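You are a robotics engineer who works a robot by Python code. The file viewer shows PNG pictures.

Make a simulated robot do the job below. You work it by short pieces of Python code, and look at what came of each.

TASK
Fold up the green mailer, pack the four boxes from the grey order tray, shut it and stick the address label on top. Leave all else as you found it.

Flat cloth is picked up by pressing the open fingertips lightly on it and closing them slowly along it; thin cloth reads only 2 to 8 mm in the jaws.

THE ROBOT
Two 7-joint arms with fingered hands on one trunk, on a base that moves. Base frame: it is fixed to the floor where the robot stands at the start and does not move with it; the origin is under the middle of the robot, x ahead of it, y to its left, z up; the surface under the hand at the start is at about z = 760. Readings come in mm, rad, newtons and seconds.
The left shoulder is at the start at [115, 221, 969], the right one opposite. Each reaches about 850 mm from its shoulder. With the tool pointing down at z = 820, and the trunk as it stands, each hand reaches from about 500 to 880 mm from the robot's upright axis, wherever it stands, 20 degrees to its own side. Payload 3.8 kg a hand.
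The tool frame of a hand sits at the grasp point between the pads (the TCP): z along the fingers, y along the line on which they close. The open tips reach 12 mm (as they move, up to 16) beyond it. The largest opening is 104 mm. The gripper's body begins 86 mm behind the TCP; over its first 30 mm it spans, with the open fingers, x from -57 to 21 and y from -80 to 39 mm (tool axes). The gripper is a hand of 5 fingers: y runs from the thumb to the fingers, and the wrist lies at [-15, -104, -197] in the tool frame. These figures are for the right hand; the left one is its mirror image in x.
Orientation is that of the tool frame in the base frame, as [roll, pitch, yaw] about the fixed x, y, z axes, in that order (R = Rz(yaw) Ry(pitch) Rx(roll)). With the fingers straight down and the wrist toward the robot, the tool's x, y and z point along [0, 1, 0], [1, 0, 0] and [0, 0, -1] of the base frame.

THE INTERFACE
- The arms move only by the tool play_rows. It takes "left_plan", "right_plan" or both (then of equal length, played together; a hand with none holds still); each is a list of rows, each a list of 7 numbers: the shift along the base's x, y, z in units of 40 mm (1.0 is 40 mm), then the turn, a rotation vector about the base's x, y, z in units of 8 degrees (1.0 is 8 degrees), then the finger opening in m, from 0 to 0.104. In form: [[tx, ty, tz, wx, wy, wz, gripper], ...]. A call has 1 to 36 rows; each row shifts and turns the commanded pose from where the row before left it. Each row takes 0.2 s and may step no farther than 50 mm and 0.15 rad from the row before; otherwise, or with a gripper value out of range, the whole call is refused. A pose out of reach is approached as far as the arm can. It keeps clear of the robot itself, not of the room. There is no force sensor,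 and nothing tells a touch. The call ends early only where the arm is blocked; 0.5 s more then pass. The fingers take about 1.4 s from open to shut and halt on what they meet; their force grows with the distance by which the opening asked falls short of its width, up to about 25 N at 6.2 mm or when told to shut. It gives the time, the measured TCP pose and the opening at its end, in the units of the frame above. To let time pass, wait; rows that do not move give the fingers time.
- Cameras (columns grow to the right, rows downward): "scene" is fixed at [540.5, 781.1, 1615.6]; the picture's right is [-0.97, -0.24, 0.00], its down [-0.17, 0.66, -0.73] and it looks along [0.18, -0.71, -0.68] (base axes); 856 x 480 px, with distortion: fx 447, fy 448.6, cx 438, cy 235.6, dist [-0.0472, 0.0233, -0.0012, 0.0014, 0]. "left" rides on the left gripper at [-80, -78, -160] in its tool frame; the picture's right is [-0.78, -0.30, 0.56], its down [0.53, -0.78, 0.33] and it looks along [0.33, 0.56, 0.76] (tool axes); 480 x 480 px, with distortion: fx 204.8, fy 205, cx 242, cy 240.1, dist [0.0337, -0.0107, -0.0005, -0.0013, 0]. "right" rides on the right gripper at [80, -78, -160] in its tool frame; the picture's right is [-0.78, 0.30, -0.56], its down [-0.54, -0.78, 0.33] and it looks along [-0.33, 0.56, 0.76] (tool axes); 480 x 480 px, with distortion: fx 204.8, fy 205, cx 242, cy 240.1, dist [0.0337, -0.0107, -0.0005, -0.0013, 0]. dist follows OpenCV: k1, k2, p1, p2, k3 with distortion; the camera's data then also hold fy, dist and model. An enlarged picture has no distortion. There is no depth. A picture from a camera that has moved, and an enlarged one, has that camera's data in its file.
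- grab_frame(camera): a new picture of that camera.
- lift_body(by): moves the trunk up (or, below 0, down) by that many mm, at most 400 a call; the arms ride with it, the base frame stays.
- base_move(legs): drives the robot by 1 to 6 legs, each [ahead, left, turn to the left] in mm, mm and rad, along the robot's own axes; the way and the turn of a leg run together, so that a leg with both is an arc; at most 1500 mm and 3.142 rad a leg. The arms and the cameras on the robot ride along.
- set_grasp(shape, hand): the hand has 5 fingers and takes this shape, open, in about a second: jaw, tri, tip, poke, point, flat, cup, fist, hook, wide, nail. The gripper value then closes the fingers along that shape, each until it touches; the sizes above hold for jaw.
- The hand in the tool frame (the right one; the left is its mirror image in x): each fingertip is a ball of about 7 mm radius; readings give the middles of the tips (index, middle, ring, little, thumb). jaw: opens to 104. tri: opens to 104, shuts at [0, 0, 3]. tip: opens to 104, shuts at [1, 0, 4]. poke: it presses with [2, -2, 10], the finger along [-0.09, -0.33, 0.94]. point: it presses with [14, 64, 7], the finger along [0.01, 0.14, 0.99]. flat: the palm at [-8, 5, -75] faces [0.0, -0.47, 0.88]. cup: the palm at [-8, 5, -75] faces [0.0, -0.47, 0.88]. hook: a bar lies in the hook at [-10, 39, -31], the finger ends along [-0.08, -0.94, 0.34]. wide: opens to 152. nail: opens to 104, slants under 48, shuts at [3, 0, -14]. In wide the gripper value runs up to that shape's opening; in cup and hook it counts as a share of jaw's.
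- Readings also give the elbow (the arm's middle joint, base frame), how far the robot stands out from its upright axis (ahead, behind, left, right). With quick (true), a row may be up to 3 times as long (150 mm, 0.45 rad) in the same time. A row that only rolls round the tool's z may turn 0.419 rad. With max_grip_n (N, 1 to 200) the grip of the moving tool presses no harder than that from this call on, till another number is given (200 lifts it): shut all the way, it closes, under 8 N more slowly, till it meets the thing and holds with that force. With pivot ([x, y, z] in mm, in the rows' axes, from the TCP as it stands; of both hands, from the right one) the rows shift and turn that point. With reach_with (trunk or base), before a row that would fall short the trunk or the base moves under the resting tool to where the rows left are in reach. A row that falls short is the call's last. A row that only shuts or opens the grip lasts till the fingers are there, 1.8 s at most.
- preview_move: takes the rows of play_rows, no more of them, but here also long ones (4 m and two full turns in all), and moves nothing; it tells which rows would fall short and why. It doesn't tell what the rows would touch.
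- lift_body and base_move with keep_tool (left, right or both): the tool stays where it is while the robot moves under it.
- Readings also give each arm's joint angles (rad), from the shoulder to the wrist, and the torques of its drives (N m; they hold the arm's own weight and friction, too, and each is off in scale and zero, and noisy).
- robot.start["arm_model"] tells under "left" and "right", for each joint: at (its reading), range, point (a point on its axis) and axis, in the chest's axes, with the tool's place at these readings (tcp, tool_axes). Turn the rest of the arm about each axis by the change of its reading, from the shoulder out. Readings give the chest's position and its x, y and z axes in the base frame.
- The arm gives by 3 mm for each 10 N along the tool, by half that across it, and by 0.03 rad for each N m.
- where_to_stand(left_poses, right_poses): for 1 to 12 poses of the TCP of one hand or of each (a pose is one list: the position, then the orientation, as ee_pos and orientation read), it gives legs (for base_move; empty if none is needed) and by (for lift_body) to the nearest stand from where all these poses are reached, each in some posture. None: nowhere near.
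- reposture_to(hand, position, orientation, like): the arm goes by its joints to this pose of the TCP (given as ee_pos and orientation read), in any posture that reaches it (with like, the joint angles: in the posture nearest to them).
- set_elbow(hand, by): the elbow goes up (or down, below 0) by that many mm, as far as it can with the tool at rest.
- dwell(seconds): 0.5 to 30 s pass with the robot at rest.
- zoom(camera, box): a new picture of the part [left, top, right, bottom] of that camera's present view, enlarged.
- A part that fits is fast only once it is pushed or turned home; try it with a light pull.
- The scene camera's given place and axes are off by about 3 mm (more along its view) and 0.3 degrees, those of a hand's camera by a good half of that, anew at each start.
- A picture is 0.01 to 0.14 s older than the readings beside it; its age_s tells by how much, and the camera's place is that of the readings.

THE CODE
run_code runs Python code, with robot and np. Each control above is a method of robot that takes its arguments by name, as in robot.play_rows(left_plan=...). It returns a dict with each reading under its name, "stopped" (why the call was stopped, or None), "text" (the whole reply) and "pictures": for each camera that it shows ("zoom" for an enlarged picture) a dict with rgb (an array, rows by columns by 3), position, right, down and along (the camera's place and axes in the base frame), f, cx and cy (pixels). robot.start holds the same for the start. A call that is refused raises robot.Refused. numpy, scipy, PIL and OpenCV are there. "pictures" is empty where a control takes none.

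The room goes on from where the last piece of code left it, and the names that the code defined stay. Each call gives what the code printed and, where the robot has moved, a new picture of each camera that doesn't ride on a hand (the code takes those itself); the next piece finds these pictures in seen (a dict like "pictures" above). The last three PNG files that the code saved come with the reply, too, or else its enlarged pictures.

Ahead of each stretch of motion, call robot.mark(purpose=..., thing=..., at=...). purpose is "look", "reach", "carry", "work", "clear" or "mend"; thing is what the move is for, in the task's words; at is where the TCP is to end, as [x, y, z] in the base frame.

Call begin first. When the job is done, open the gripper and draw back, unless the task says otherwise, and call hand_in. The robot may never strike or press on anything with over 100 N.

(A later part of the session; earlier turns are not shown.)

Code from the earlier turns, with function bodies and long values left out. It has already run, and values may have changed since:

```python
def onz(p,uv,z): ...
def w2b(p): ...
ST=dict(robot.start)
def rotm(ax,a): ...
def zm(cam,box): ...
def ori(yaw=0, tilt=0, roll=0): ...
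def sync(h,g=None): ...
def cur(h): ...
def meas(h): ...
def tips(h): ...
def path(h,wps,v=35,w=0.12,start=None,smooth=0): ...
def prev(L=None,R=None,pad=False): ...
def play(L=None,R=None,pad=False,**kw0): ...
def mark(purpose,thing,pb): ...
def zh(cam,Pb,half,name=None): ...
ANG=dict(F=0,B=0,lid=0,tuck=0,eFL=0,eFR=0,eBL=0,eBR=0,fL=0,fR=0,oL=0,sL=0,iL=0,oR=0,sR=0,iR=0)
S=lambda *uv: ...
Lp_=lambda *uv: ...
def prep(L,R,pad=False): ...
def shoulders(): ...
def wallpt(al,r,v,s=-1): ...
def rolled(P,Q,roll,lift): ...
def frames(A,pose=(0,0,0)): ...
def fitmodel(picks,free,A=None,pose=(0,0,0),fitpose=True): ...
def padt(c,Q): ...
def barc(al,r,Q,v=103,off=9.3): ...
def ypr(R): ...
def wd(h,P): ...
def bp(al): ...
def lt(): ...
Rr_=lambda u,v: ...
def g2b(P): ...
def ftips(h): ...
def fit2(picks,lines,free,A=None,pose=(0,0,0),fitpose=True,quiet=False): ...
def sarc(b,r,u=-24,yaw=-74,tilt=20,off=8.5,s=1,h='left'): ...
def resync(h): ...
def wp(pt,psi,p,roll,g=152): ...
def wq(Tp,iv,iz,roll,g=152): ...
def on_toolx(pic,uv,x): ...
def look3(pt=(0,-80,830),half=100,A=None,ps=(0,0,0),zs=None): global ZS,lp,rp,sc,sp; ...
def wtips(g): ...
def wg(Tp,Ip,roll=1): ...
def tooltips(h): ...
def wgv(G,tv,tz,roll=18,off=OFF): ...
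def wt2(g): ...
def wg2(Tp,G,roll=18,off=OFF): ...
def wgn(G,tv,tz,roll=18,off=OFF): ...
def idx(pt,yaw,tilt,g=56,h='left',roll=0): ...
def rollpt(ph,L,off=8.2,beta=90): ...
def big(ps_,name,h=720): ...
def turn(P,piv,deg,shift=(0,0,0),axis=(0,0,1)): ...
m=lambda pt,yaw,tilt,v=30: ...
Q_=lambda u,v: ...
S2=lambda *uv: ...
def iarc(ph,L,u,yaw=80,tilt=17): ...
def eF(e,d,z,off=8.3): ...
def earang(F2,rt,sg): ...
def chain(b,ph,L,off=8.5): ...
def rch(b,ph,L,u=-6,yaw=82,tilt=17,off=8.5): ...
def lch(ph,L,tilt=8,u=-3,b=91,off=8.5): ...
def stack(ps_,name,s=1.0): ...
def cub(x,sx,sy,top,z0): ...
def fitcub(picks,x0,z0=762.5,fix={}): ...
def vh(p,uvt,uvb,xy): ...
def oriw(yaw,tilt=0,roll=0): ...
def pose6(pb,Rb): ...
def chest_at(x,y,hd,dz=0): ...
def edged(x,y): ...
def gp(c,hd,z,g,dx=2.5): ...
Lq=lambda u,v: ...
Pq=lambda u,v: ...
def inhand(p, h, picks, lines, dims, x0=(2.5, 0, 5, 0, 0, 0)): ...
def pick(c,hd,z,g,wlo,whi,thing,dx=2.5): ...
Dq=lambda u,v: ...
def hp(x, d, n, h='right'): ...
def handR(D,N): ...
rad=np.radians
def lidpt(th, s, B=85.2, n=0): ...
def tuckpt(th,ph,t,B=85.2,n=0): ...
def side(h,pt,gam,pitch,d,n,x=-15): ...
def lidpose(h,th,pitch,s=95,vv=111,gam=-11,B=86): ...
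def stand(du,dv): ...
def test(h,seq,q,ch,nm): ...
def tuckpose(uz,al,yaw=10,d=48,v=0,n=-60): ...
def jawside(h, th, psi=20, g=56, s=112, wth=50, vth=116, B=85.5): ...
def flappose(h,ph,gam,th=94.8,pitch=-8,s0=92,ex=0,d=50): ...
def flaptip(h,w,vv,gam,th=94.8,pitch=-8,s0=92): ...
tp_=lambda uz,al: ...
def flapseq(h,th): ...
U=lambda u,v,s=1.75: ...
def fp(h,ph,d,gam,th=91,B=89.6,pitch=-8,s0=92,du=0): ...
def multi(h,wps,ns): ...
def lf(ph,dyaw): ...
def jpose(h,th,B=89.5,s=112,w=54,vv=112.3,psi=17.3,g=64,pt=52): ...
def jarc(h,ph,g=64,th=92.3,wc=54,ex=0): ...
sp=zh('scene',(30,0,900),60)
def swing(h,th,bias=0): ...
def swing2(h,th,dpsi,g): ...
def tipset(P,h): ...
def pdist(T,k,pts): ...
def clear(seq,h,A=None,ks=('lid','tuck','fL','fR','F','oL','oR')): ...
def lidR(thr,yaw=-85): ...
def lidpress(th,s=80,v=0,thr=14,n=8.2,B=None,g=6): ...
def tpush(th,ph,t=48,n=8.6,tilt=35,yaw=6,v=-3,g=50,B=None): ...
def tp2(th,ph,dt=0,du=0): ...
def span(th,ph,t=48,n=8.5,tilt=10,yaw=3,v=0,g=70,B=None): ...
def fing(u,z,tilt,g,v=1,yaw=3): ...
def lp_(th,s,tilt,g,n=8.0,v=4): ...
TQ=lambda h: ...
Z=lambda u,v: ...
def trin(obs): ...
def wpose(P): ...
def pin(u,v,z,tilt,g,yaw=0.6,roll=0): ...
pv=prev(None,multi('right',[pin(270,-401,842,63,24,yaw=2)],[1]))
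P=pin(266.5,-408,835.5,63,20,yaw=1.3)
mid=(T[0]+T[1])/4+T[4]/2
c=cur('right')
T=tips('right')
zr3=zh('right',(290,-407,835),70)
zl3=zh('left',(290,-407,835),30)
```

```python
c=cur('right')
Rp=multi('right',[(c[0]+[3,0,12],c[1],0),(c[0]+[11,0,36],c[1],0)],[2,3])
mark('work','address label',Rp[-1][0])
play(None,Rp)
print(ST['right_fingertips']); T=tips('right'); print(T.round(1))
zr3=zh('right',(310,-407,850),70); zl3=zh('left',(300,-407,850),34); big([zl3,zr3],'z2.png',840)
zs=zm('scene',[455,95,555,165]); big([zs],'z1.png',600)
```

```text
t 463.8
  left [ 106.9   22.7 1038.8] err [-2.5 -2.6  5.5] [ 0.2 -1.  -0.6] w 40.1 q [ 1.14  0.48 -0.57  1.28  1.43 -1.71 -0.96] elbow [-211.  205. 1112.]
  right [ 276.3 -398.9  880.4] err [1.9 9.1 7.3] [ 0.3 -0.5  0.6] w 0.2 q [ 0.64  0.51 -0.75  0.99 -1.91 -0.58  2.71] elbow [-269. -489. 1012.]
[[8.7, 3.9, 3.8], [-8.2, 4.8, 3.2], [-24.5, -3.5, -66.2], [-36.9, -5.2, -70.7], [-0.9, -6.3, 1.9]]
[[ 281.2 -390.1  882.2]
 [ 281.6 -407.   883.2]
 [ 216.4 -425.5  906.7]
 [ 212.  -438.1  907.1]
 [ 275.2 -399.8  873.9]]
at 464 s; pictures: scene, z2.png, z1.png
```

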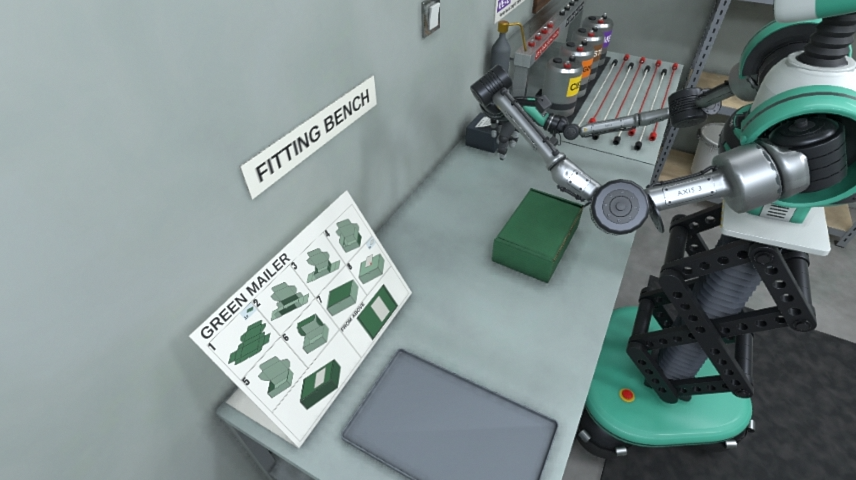

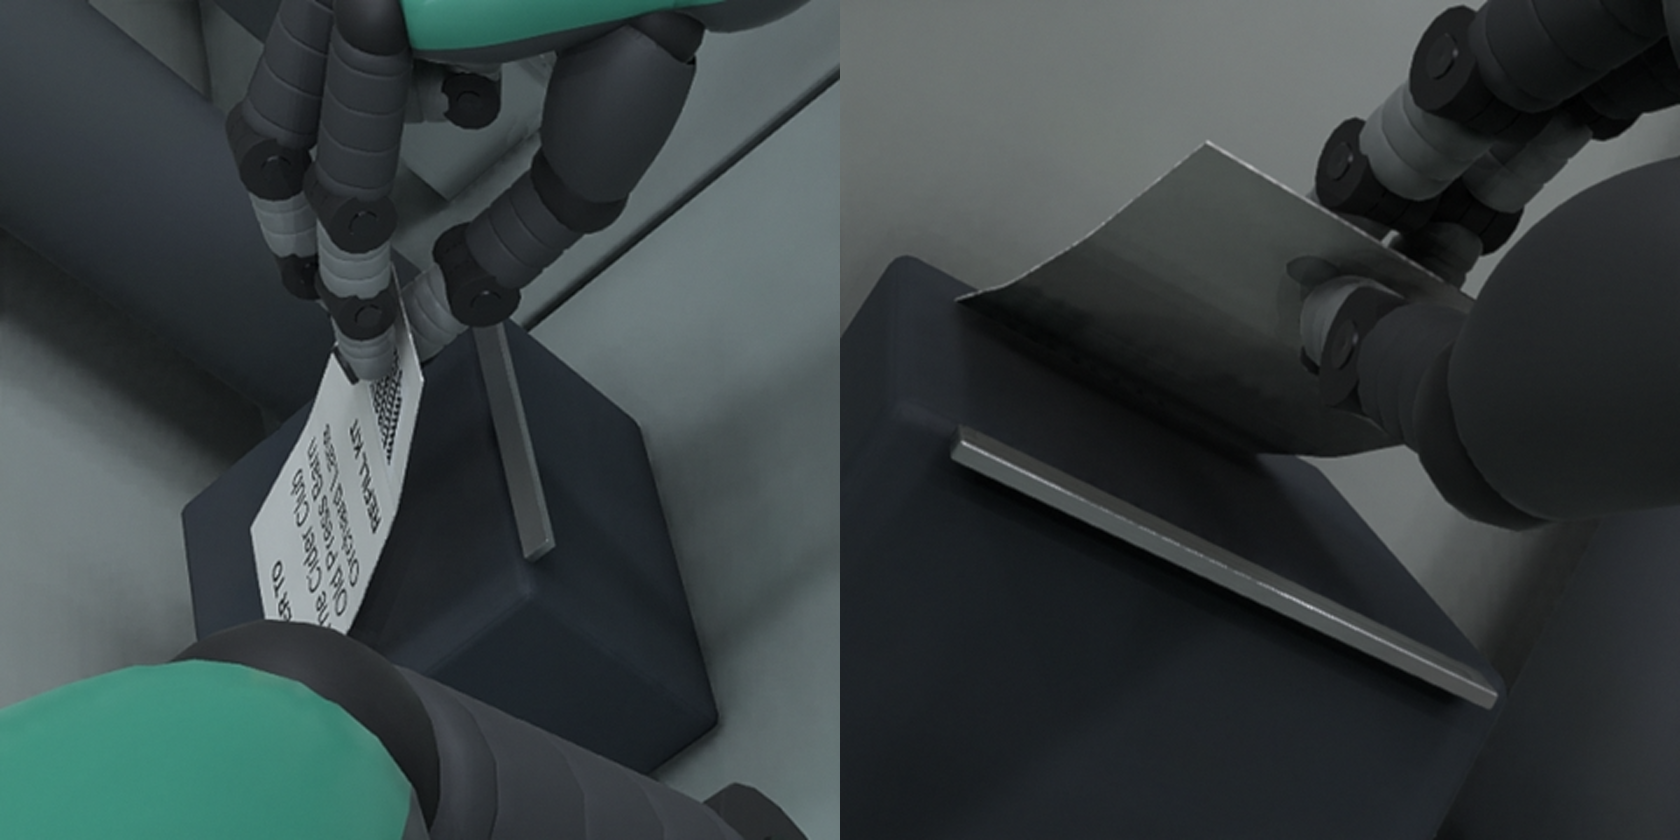

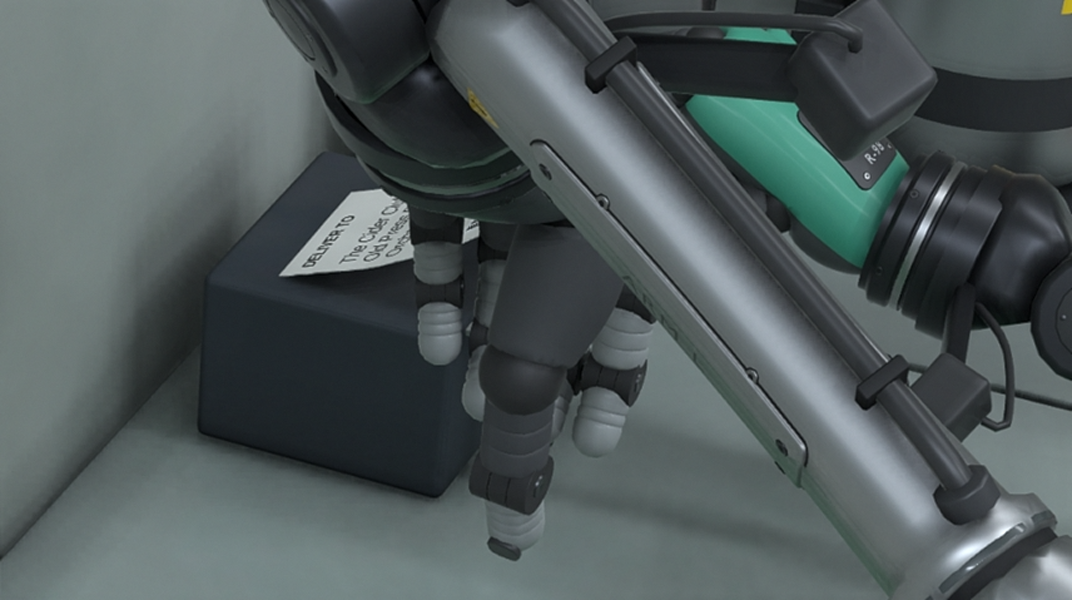

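```python
c=cur('right')
W=[(c[0]+[3,0,30],c[1],0,16),(c[0]+[-15,20,62],c[1],0,28),pin(110,-200,955,65,0,yaw=0.6)+(42,),pin(-10,-50,945,68,0,yaw=0)+(42,),pin(-36,-20,925,68,0,yaw=0)+(24,)]
Rp=path('right',W,smooth=1); pv=prev(None,Rp)
if 'fall short' not in pv['text']:
    mark('carry','address label',W[-1][0])
    play(None,Rp)
    print(ST['right_fingertips']); T=tips('right'); print(T.round(1))
    look3((0,-20,870),70,ANG)
    zr3=zh('right',(0,-20,880),80); zl3=zh('left',(0,-20,880),80); big([zl3,zr3],'z2.png',840)
    big([sp],'ov.png',720)
```

```text
preview 17 rows: every row is in reach
right fingertips at the last pose, as now bent (base frame): [[469.0, -125.0, 937.0], [464.0, -141.0, 938.0], [394.0, -140.0, 955.0], [386.0, -150.0, 956.0], [461.0, -132.0, 928.0]]
t 468.4
  left [ 106.9   22.6 1038.8] err [-2.5 -2.6  5.5] [ 0.2 -1.  -0.7] w 40.1 q [ 1.14  0.48 -0.57  1.28  1.43 -1.71 -0.96] elbow [-211.  205. 1112.]
  right [-38.5 -12.3 934.6] err [0.7 7.7 8.3] [0.5 0.  0.4] w 0.6 q [ 0.14 -0.   -1.18  1.58 -1.8  -1.21  1.65] elbow [-404. -337.  931.]
[[8.3, 4.1, 3.6], [-8.2, 4.8, 3.2], [-24.5, -3.5, -66.2], [-36.9, -5.2, -70.7], [-0.3, -7.5, 1.6]]
[[ -33.7   -4.   937.1]
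 [ -33.7  -20.5  937.8]
 [-101.   -37.5  956. ]
 [-105.7  -49.9  956. ]
 [ -39.8  -12.6  927. ]]
at 468 s; pictures: scene, ov2.png, z2.png, ov.png
```

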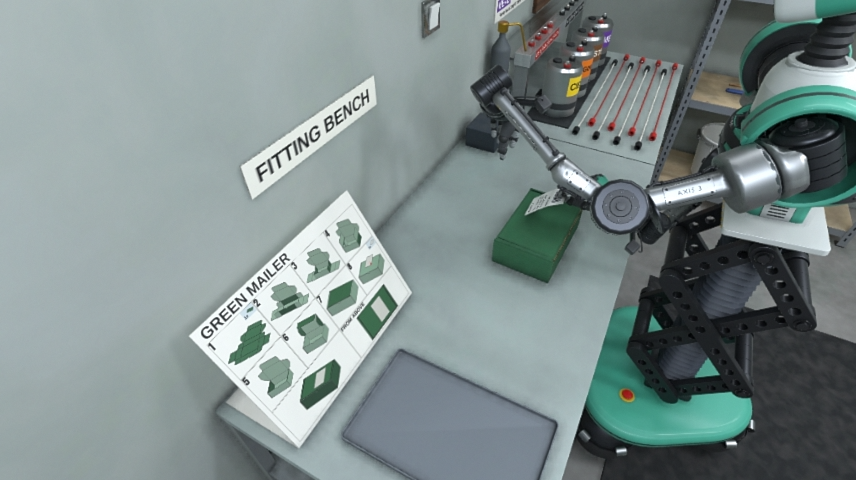

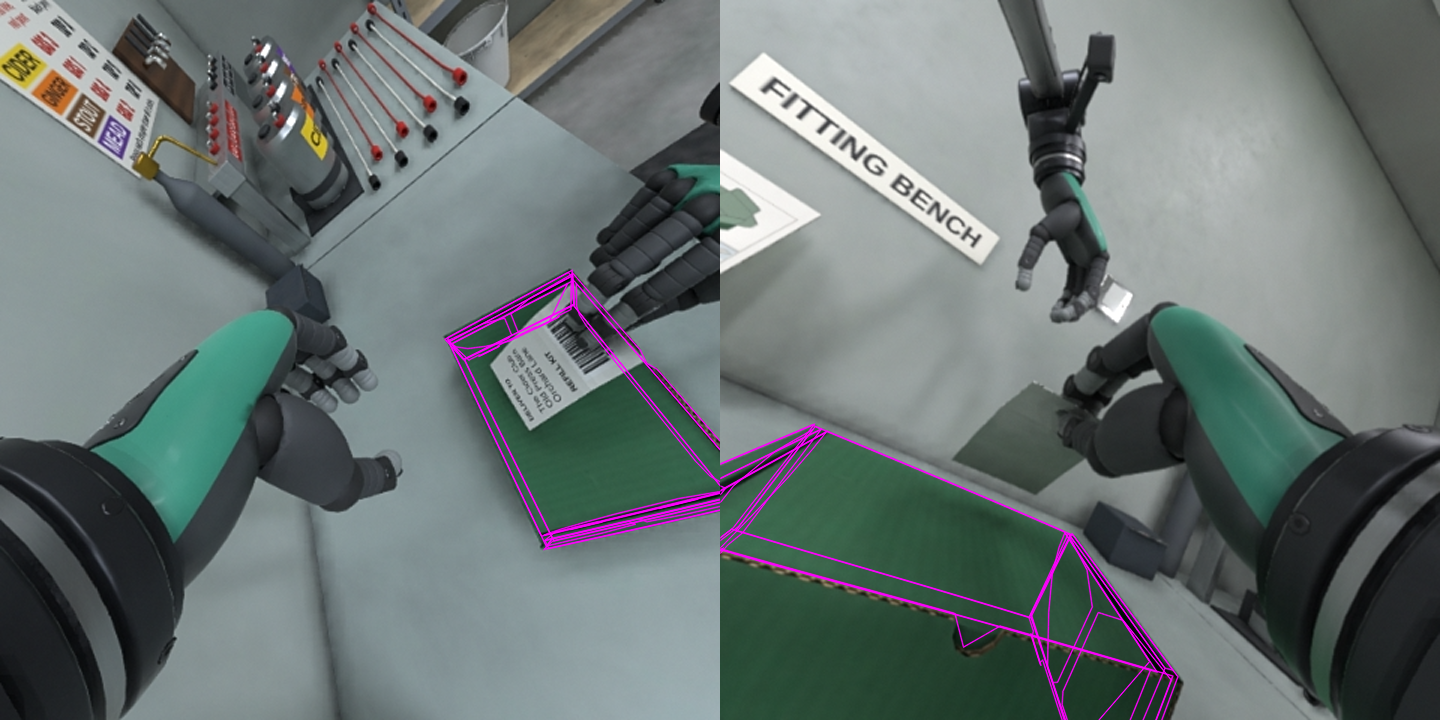

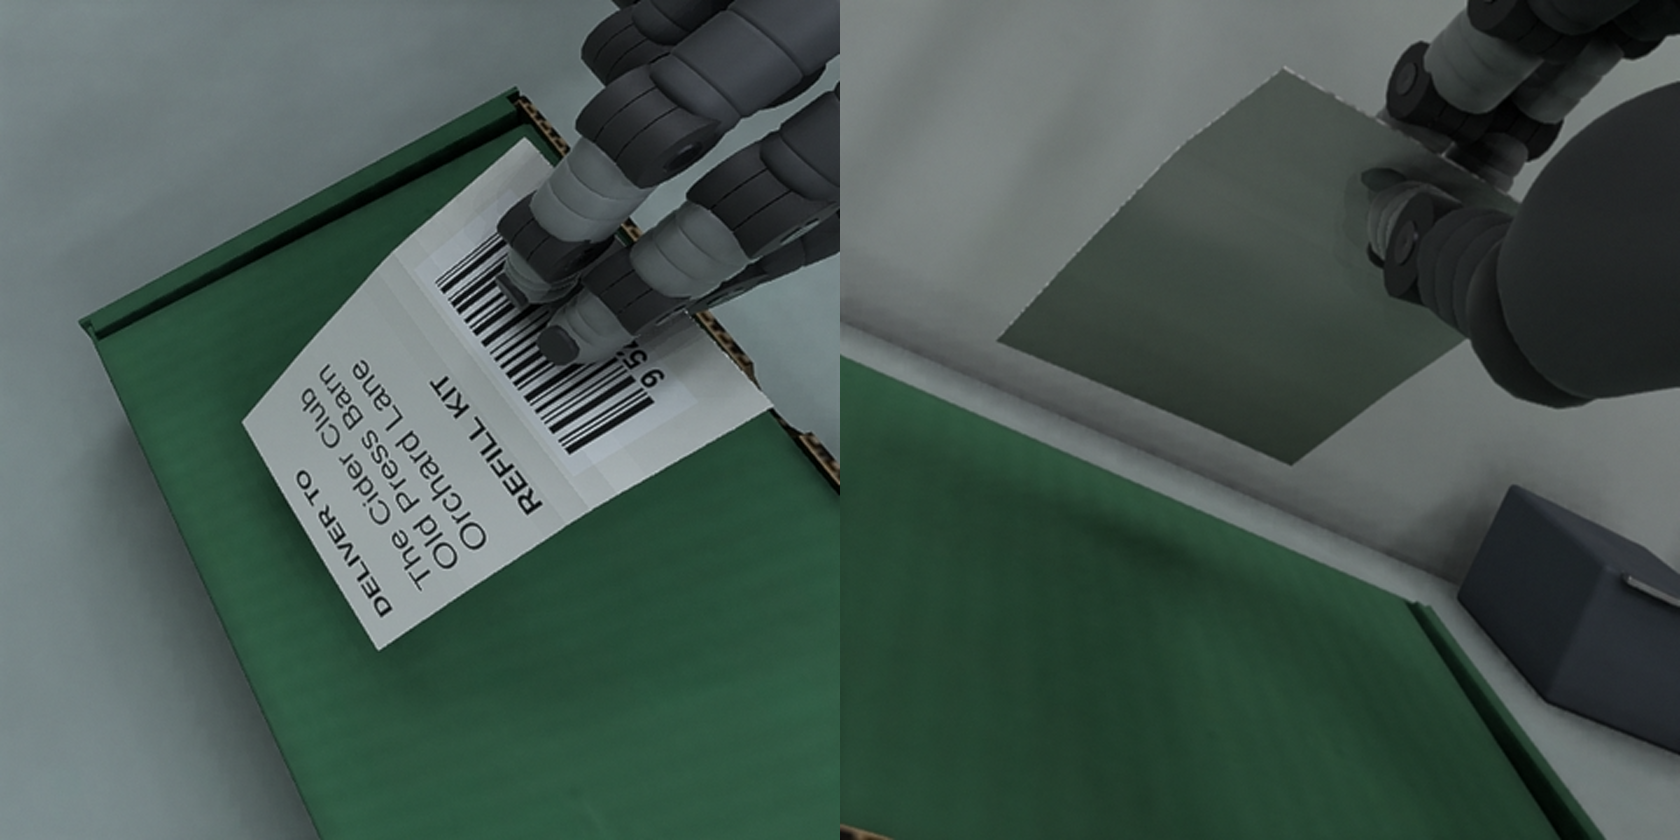

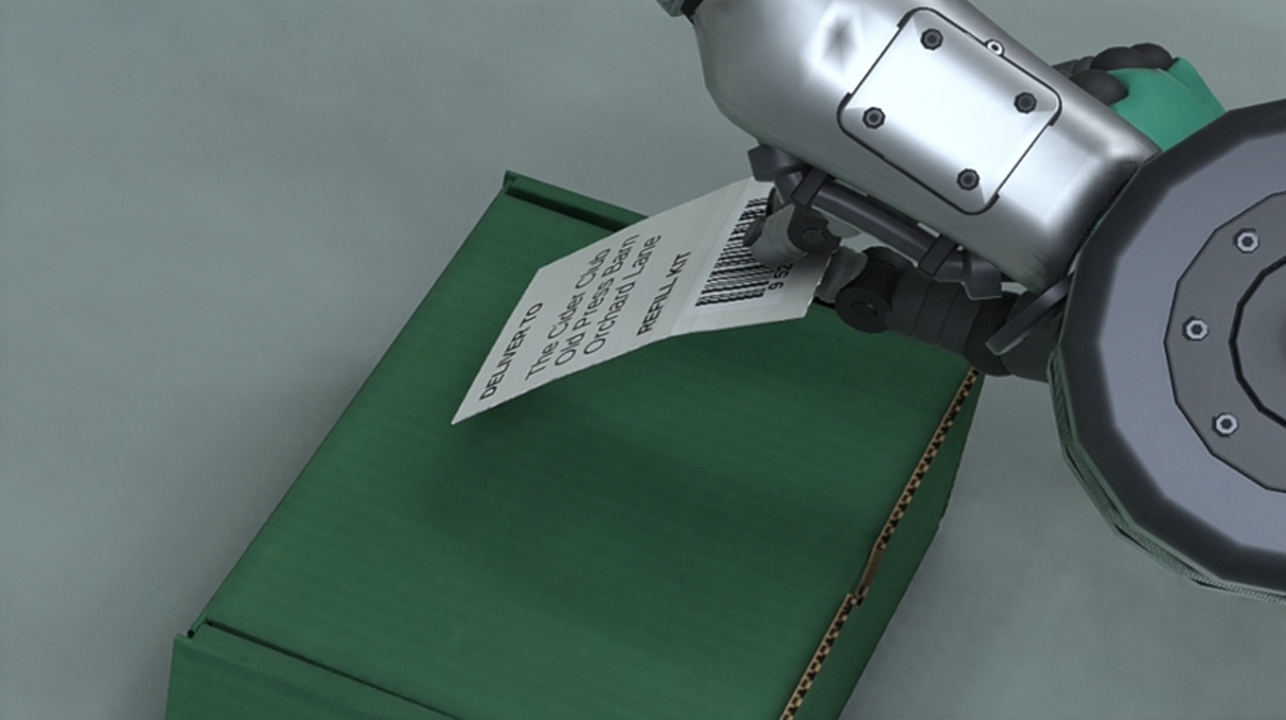

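```python
s3=720/479; Y=lambda u,v:((u+.5)/s3-.5,(v+.5)/s3-.5)
ob={'farL':[(sp,Y(451,424)),(zl3,U(379,651)),(zr3,U(997-840,341))],
'farR':[(sp,Y(539,268)),(zl3,U(242,421)),(zr3,U(1291-840,465))],
'nearL':[(sp,Y(807,317)),(zl3,U(775,407)),(zr3,U(1284-840,67))],
'kinkL':[(sp,Y(672,336)),(zl3,U(580,519)),(zr3,U(1182-840,150))],
'boxBR':[(sp,Y(507,171)),(zl3,U(79,320)),(zr3,U(1432-840,606))]}
LH={}
for k,o in ob.items():
    X,r=trin(o); LH[k]=w2b(X); print(k,w2b(X).round(1),r)
print('nearR',w2b(onz(zl3,U(525,137),LH['nearL'][2])).round(1))
for k,(p,uv) in dict(lidBR=(zl3,U(98,341)),lidFR=(zl3,U(524,123)),boxFR=(zl3,U(517,87)),boxBL=(sp,Y(175,635)),lidBL=(sp,Y(207,620)),notch1=(sp,Y(850,598)),notch2=(sp,Y(876,548))).items(): print(k,w2b(onz(p,uv,841)).round(1))
print((ftips('right')-tips('right')).round(1)[0],(ftips('left')-tips('left')).round(1)[0])
```

```text
farL [ 38.5  27.  864.9] [0.7, 1.0, 0.5]
farR [ 41.6 -49.3 866.5] [0.7, 0.8, 0.2]
nearL [-49.1  24.9 937.9] [1.4, 1.6, 0.4]
kinkL [-14.7  25.6 918.5] [2.5, 3.1, 1.2]
boxBR [  76.9 -125.1  839.8] [0.9, 0.9, 0.6]
nearR [-44.7 -51.5 937.9]
lidBR [  74.6 -112.4  841. ]
lidFR [ -72.7 -109.3  841. ]
boxFR [ -77.7 -122.2  841. ]
boxBL [ 78.3 119.6 841. ]
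lidBL [ 73.2 109.8 841. ]
notch1 [-78.2  13.6 841. ]
notch2 [-78.2 -10.  841. ]
[ 2.1  0.1 -0.1] [-0.7 -0.3 -0.3]
at 468 s; pictures: scene
```

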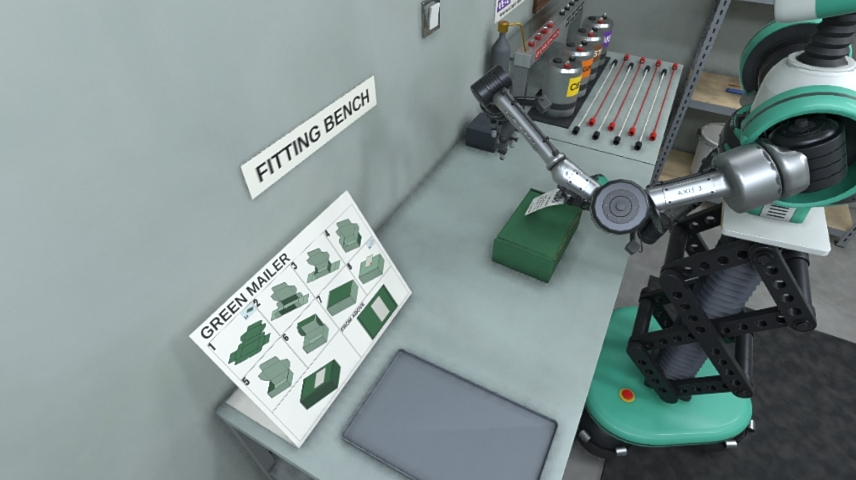

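```python
sync('right',0.0); sync('left',0.04)
c=cur('right'); Q=rotm([1,0,0],rad(1.2))@rotm([0,0,1],rad(-2.4))@c[1]
far=(LH['farL']+LH['farR'])/2; off=c[1].T@(far-c[0])
p_t=np.array([57.5,-20.5,841.3])-Q@off; print(p_t)
Rp=multi('right',[(p_t+[-2,0,12],Q,0),(p_t,Q,0),(p_t+[-6,0,-10],Q,0)],[2,2,1])
Lp=multi('left',[(np.array([62,-14,925.]),ori(-87,0),40)],[5])
pv=prev(Lp,Rp)
if 'fall short' not in pv['text']:
    mark('carry','address label',Rp[-1][0])
    play(Lp,Rp)
    look3((0,-20,850),70,ANG)
    zr3=zh('right',(0,-20,860),80); zl3=zh('left',(0,-20,850),100); big([zl3,zr3],'z2.png',840)
    big([sp],'ov.png',720)
```

```text
[-21.01814125 -19.85078343 910.23468905]
preview 5 rows: every row is in reach
left fingertips at the last pose, as now bent (base frame): [[545.0, -185.0, 921.0], [562.0, -189.0, 921.0], [577.0, -192.0, 924.0], [592.0, -197.0, 937.0], [563.0, -133.0, 922.0]]
right fingertips at the last pose, as now bent (base frame): [[478.0, -136.0, 903.0], [473.0, -151.0, 904.0], [403.0, -148.0, 920.0], [395.0, -158.0, 921.0], [470.0, -142.0, 893.0]]
t 470.5
  left [ 62.9 -14.4 926.3] err [ 0.9 -0.4  1.3] [ 0.3 -0.1 -0. ] w 40.1 q [ 0.85  0.52 -0.62  1.48  1.35 -1.52 -0.99] elbow [-251.  213. 1053.]
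  right [-25.6 -18.8 900.3] err [1.5 1.1 0.1] [ 0.1 -0.1  0.1] w 0.6 q [ 0.25 -0.01 -1.25  1.42 -1.72 -1.35  1.76] elbow [-372. -335.  937.]
at 471 s; pictures: scene, ov2.png, z2.png, ov.png
```

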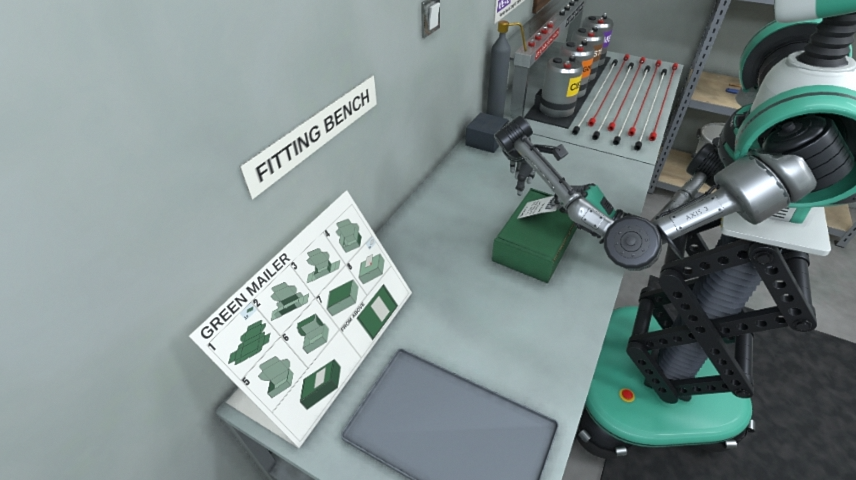

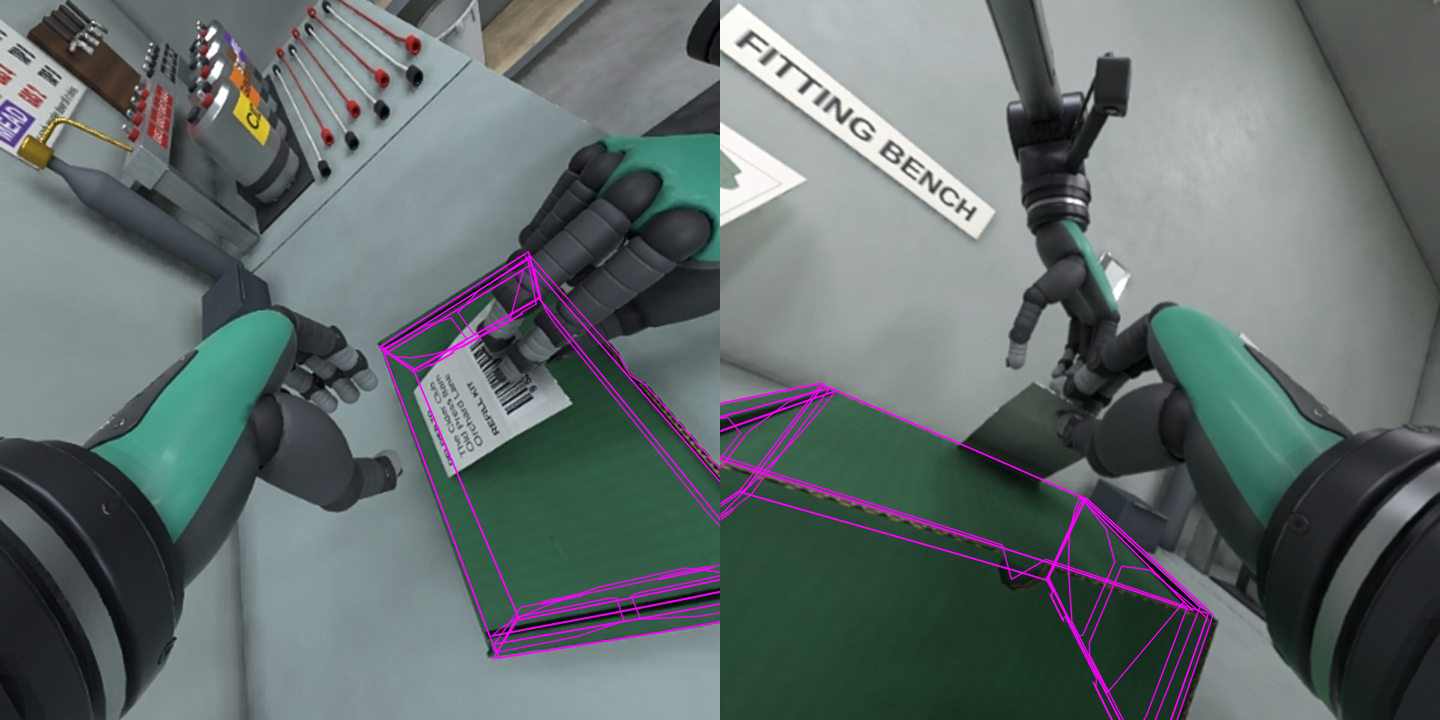

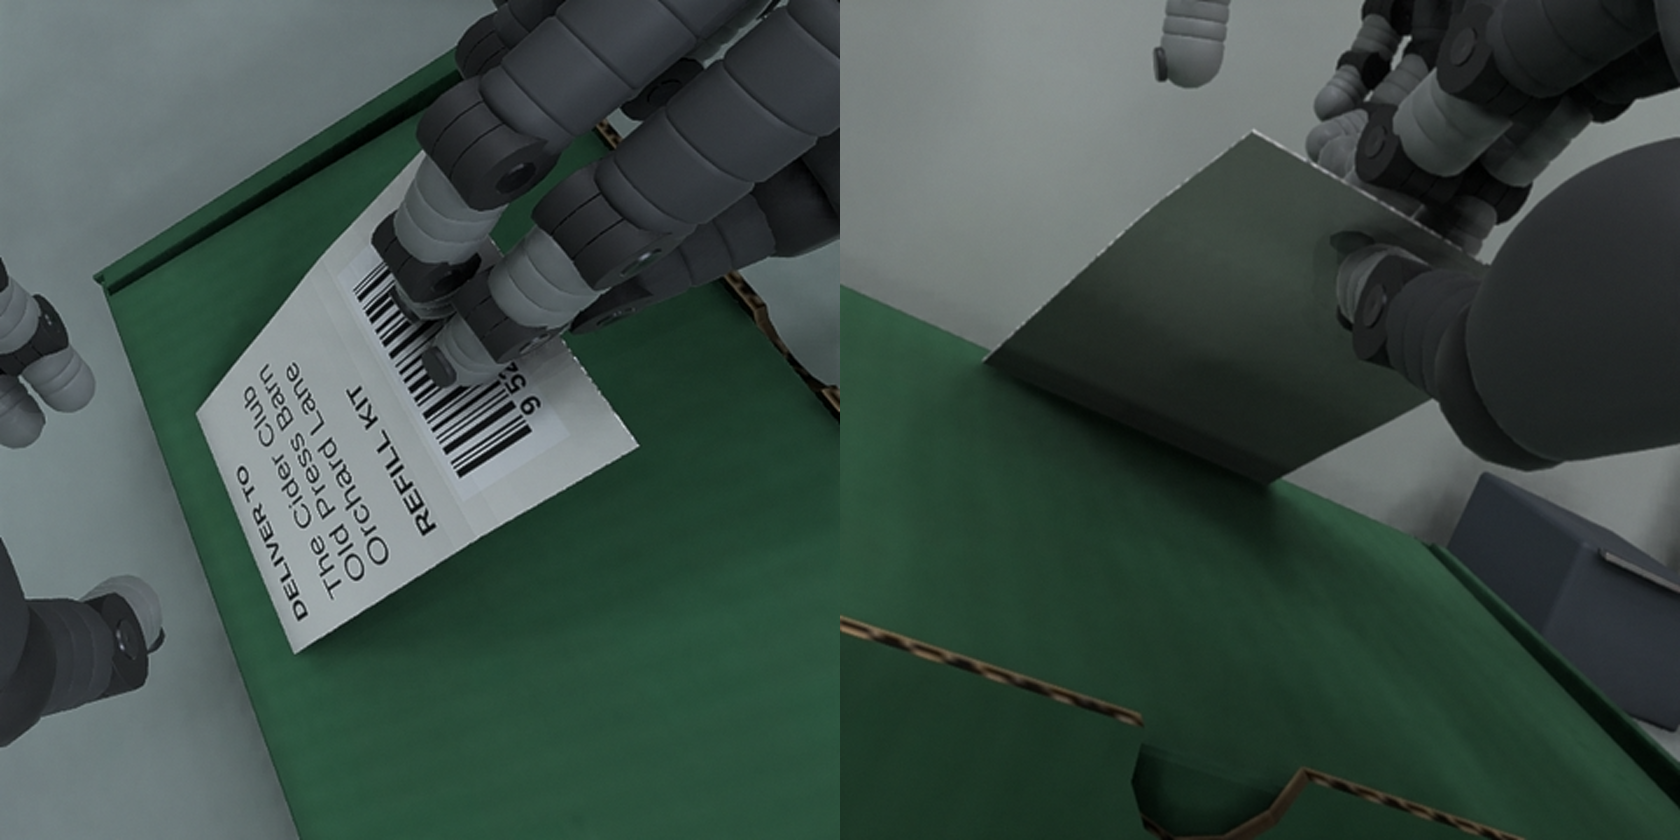

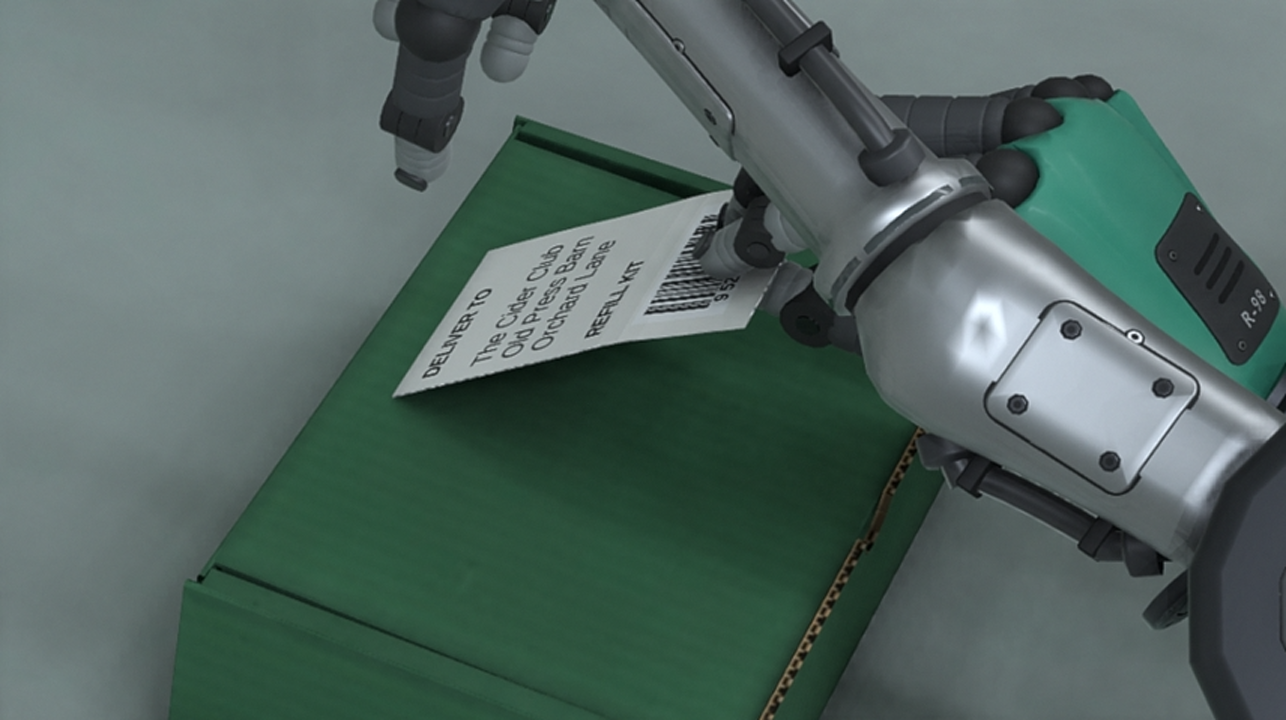

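```python
ob={'farL':[(sp,Y(392,398)),(zl3,U(295,654)),(zr3,U(982-840,361))],
'farR':[(sp,Y(488,251)),(zl3,U(196,413)),(zr3,U(1268-840,486))],
'nearL':[(sp,Y(745,329)),(zl3,U(639,446)),(zr3,U(1253-840,129))],
'boxBR':[(sp,Y(517,116)),(zl3,U(93,277)),(zr3,U(1438-840,546))]}
for k,o in ob.items():
    X,r=trin(o); LH[k]=w2b(X); print(k,w2b(X).round(1),r)
print(tips('right').round(1))
```

```text
farL [ 59.7  19.2 839.4] [1.2, 1.2, 0.7]
farR [ 60.4 -57.9 839. ] [1.1, 1.0, 0.7]
nearL [-34.3  18.8 904.6] [1.0, 0.9, 0.4]
boxBR [  77.3 -124.1  839.6] [1.5, 1.6, 2.0]
[[-20.4 -10.7 903. ]
 [-21.1 -27.2 903.3]
 [-89.1 -41.8 921. ]
 [-94.3 -54.1 920.8]
 [-26.9 -18.8 892.7]]
at 471 s; pictures: none, as the robot has not moved
```

```python
c=cur('right'); pm=meas('right')[0]; e=pm-c[0]
Rp=multi('right',[(np.array([-33.5,-19.3,886.])-e*[0.3,1,1],c[1],0),(np.array([-38,-19.3,874.])-e*[0.3,1,1],c[1],0)],[1,2])
Rp+= [Rp[-1]]*3
Lp=multi('left',[(np.array([46,-18,875.]),ori(-88,0),40),(np.array([42,-19,856.]),ori(-88,0),40),(np.array([42,-19,847.]),ori(-88,0),40)],[2,2,2])
pv=prev(Lp,Rp); tl0=TQ('left')
if 'fall short' not in pv['text']:
    mark('work','address label',Lp[-1][0])
    play(Lp,Rp)
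    print(tips('left').round(1)); print(tl0,TQ('left'))
    look3((0,-20,850),70,ANG)
    zr3=zh('right',(0,-20,850),80); zl3=zh('left',(0,-20,850),110); big([zl3,zr3],'z2.png',840)
    big([sp],'ov.png',720)
```

```text
preview 6 rows: every row is in reach
left fingertips at the last pose, as now bent (base frame): [[524.0, -184.0, 843.0], [541.0, -188.0, 843.0], [556.0, -192.0, 846.0], [571.0, -198.0, 859.0], [543.0, -132.0, 844.0]]
right fingertips at the last pose, as now bent (base frame): [[467.0, -134.0, 876.0], [462.0, -149.0, 877.0], [392.0, -146.0, 894.0], [384.0, -156.0, 895.0], [459.0, -139.0, 867.0]]
t 472.1
  left [ 42.3 -19.6 852.2] err [ 0.3 -0.6  5.2] [-0.2 -0.1 -0.1] w 41.0 q [ 0.72  0.52 -0.65  1.46  1.32 -1.4  -1.09] elbow [-279.  209. 1028.]
  right [-37.6 -20.  873.4] err [ 0.9  0.4 -0.5] [ 0.1 -0.3  0. ] w 0.4 q [ 0.27 -0.01 -1.31  1.33 -1.7  -1.42  1.84] elbow [-366. -333.  937.]
[[ 38.  -46.1 848.7]
 [ 54.6 -46.  849. ]
 [ 70.2 -45.6 851.2]
 [ 85.5 -47.4 863.9]
 [ 41.7   8.3 849.6]]
[15.63  2.33  6.33  4.82  0.75  0.36  0.09] [10.08  3.79  2.99  1.77 -1.04  0.12 -0.13]
at 472 s; pictures: scene, ov2.png, z2.png, ov.png
```

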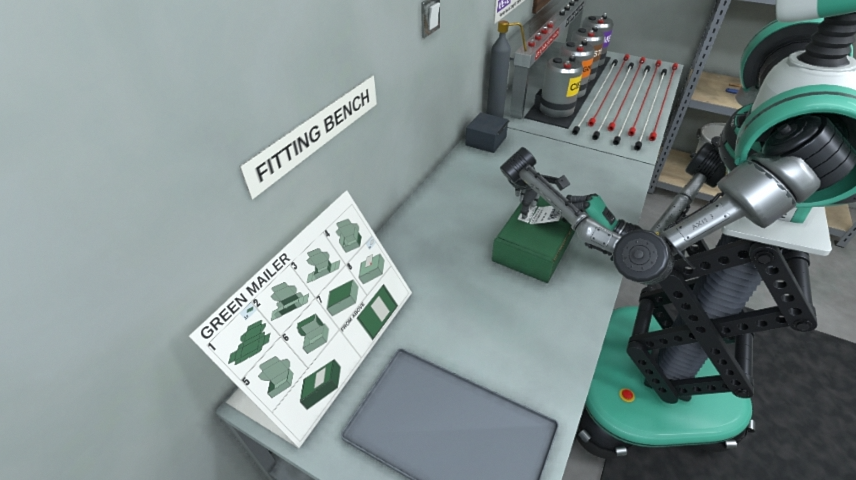

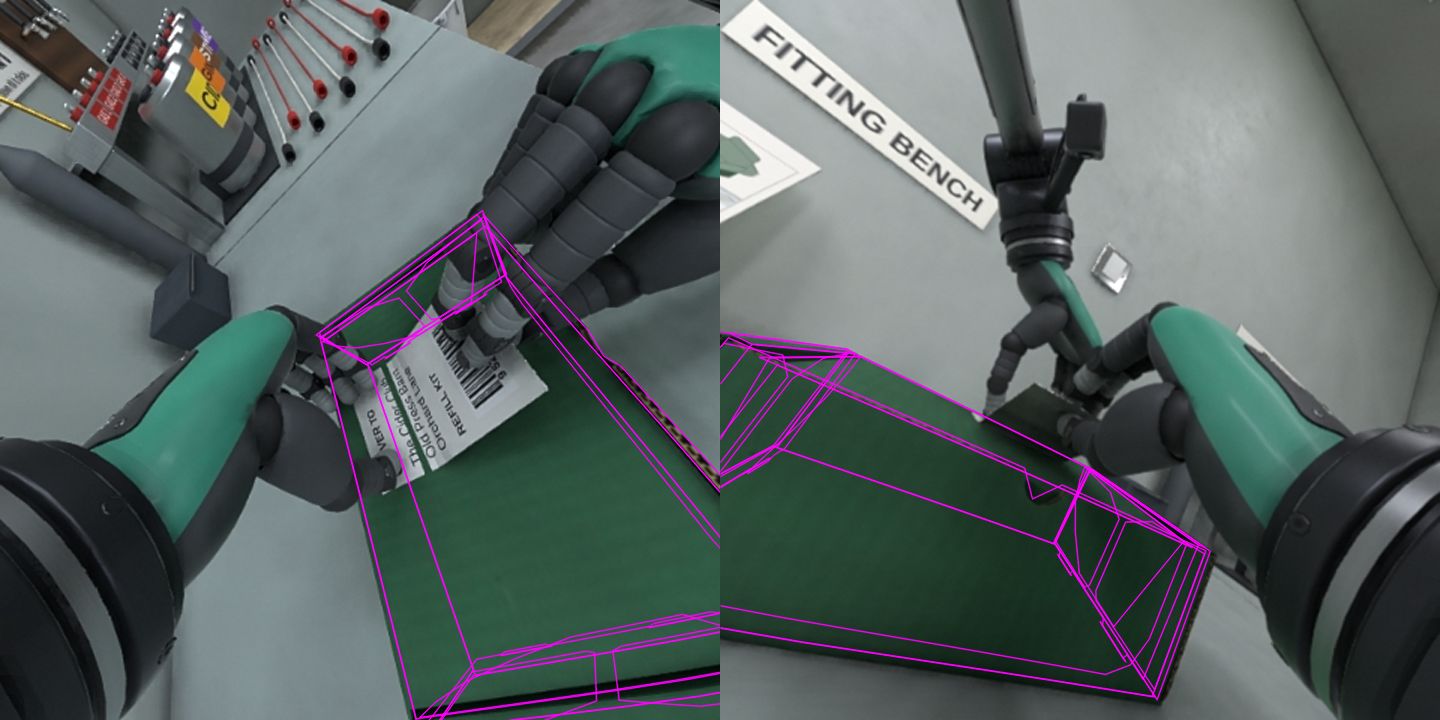

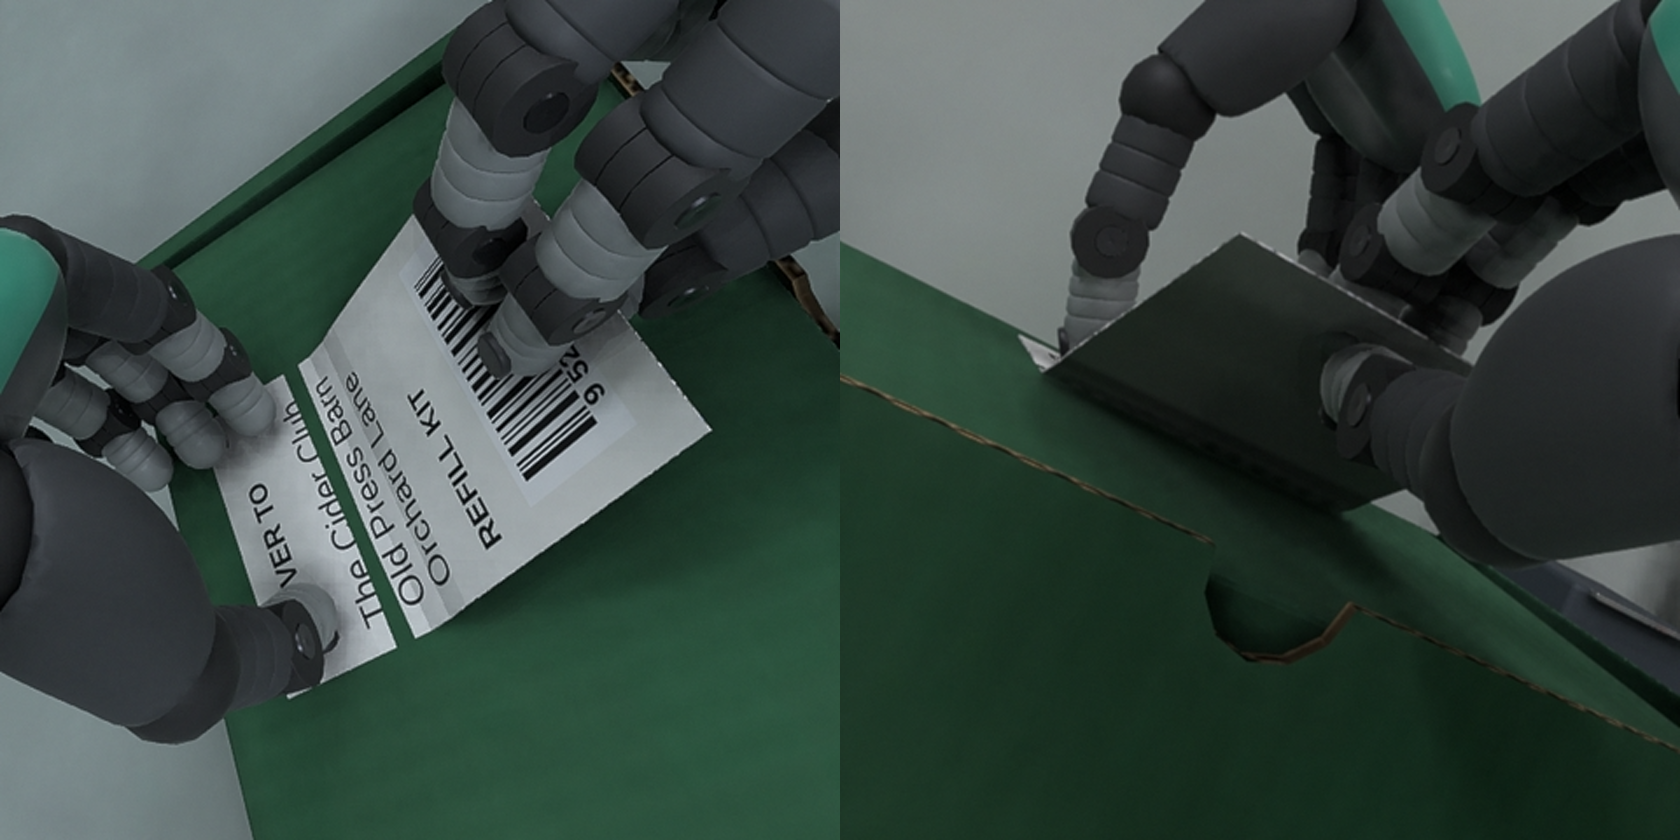

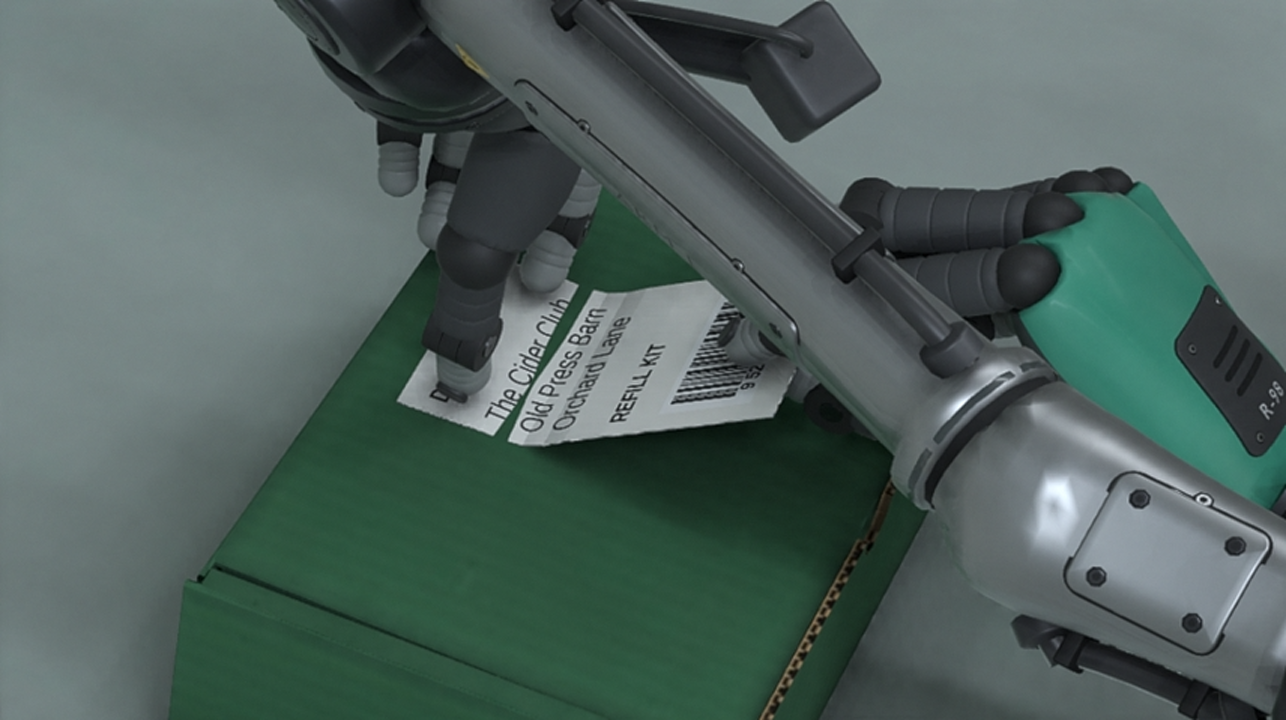

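```python
ob={'farL':[(sp,Y(397,402)),(zl3,U(289,699))],
'g0':[(sp,Y(493,436)),(zl3,U(396,648))],'g1':[(sp,Y(508,442)),(zl3,U(415,638))],'b1':[(sp,Y(531,447)),(zl3,U(447,621))],
'nearL':[(sp,Y(774,419)),(zl3,U(712,430)),(zr3,U(1241-840,232))]}
for k,o in ob.items():
    X,r=trin(o); LH[k]=w2b(X); print(k,w2b(X).round(1),r)
ks=list(ob); print([round(float(np.linalg.norm(LH[a]-LH[b])),1) for a,b in zip(ks,ks[1:])])
z4=zh('left',(25,-10,842),45); z5=zh('scene',(25,-10,842),22); big([z4,z5],'z1.png',700)
```

```text
farL [ 57.3  20.7 840.9] [1.2, 1.2]
g0 [ 28.4  19.6 839.6] [1.4, 1.4]
g1 [ 23.9  19.1 838.8] [1.3, 1.3]
b1 [ 16.5  18.5 839. ] [0.4, 0.4]
nearL [-46.8  16.8 876.9] [1.4, 1.4, 0.6]
[28.9, 4.6, 7.4, 73.8]
at 472 s; pictures: z1.png
```

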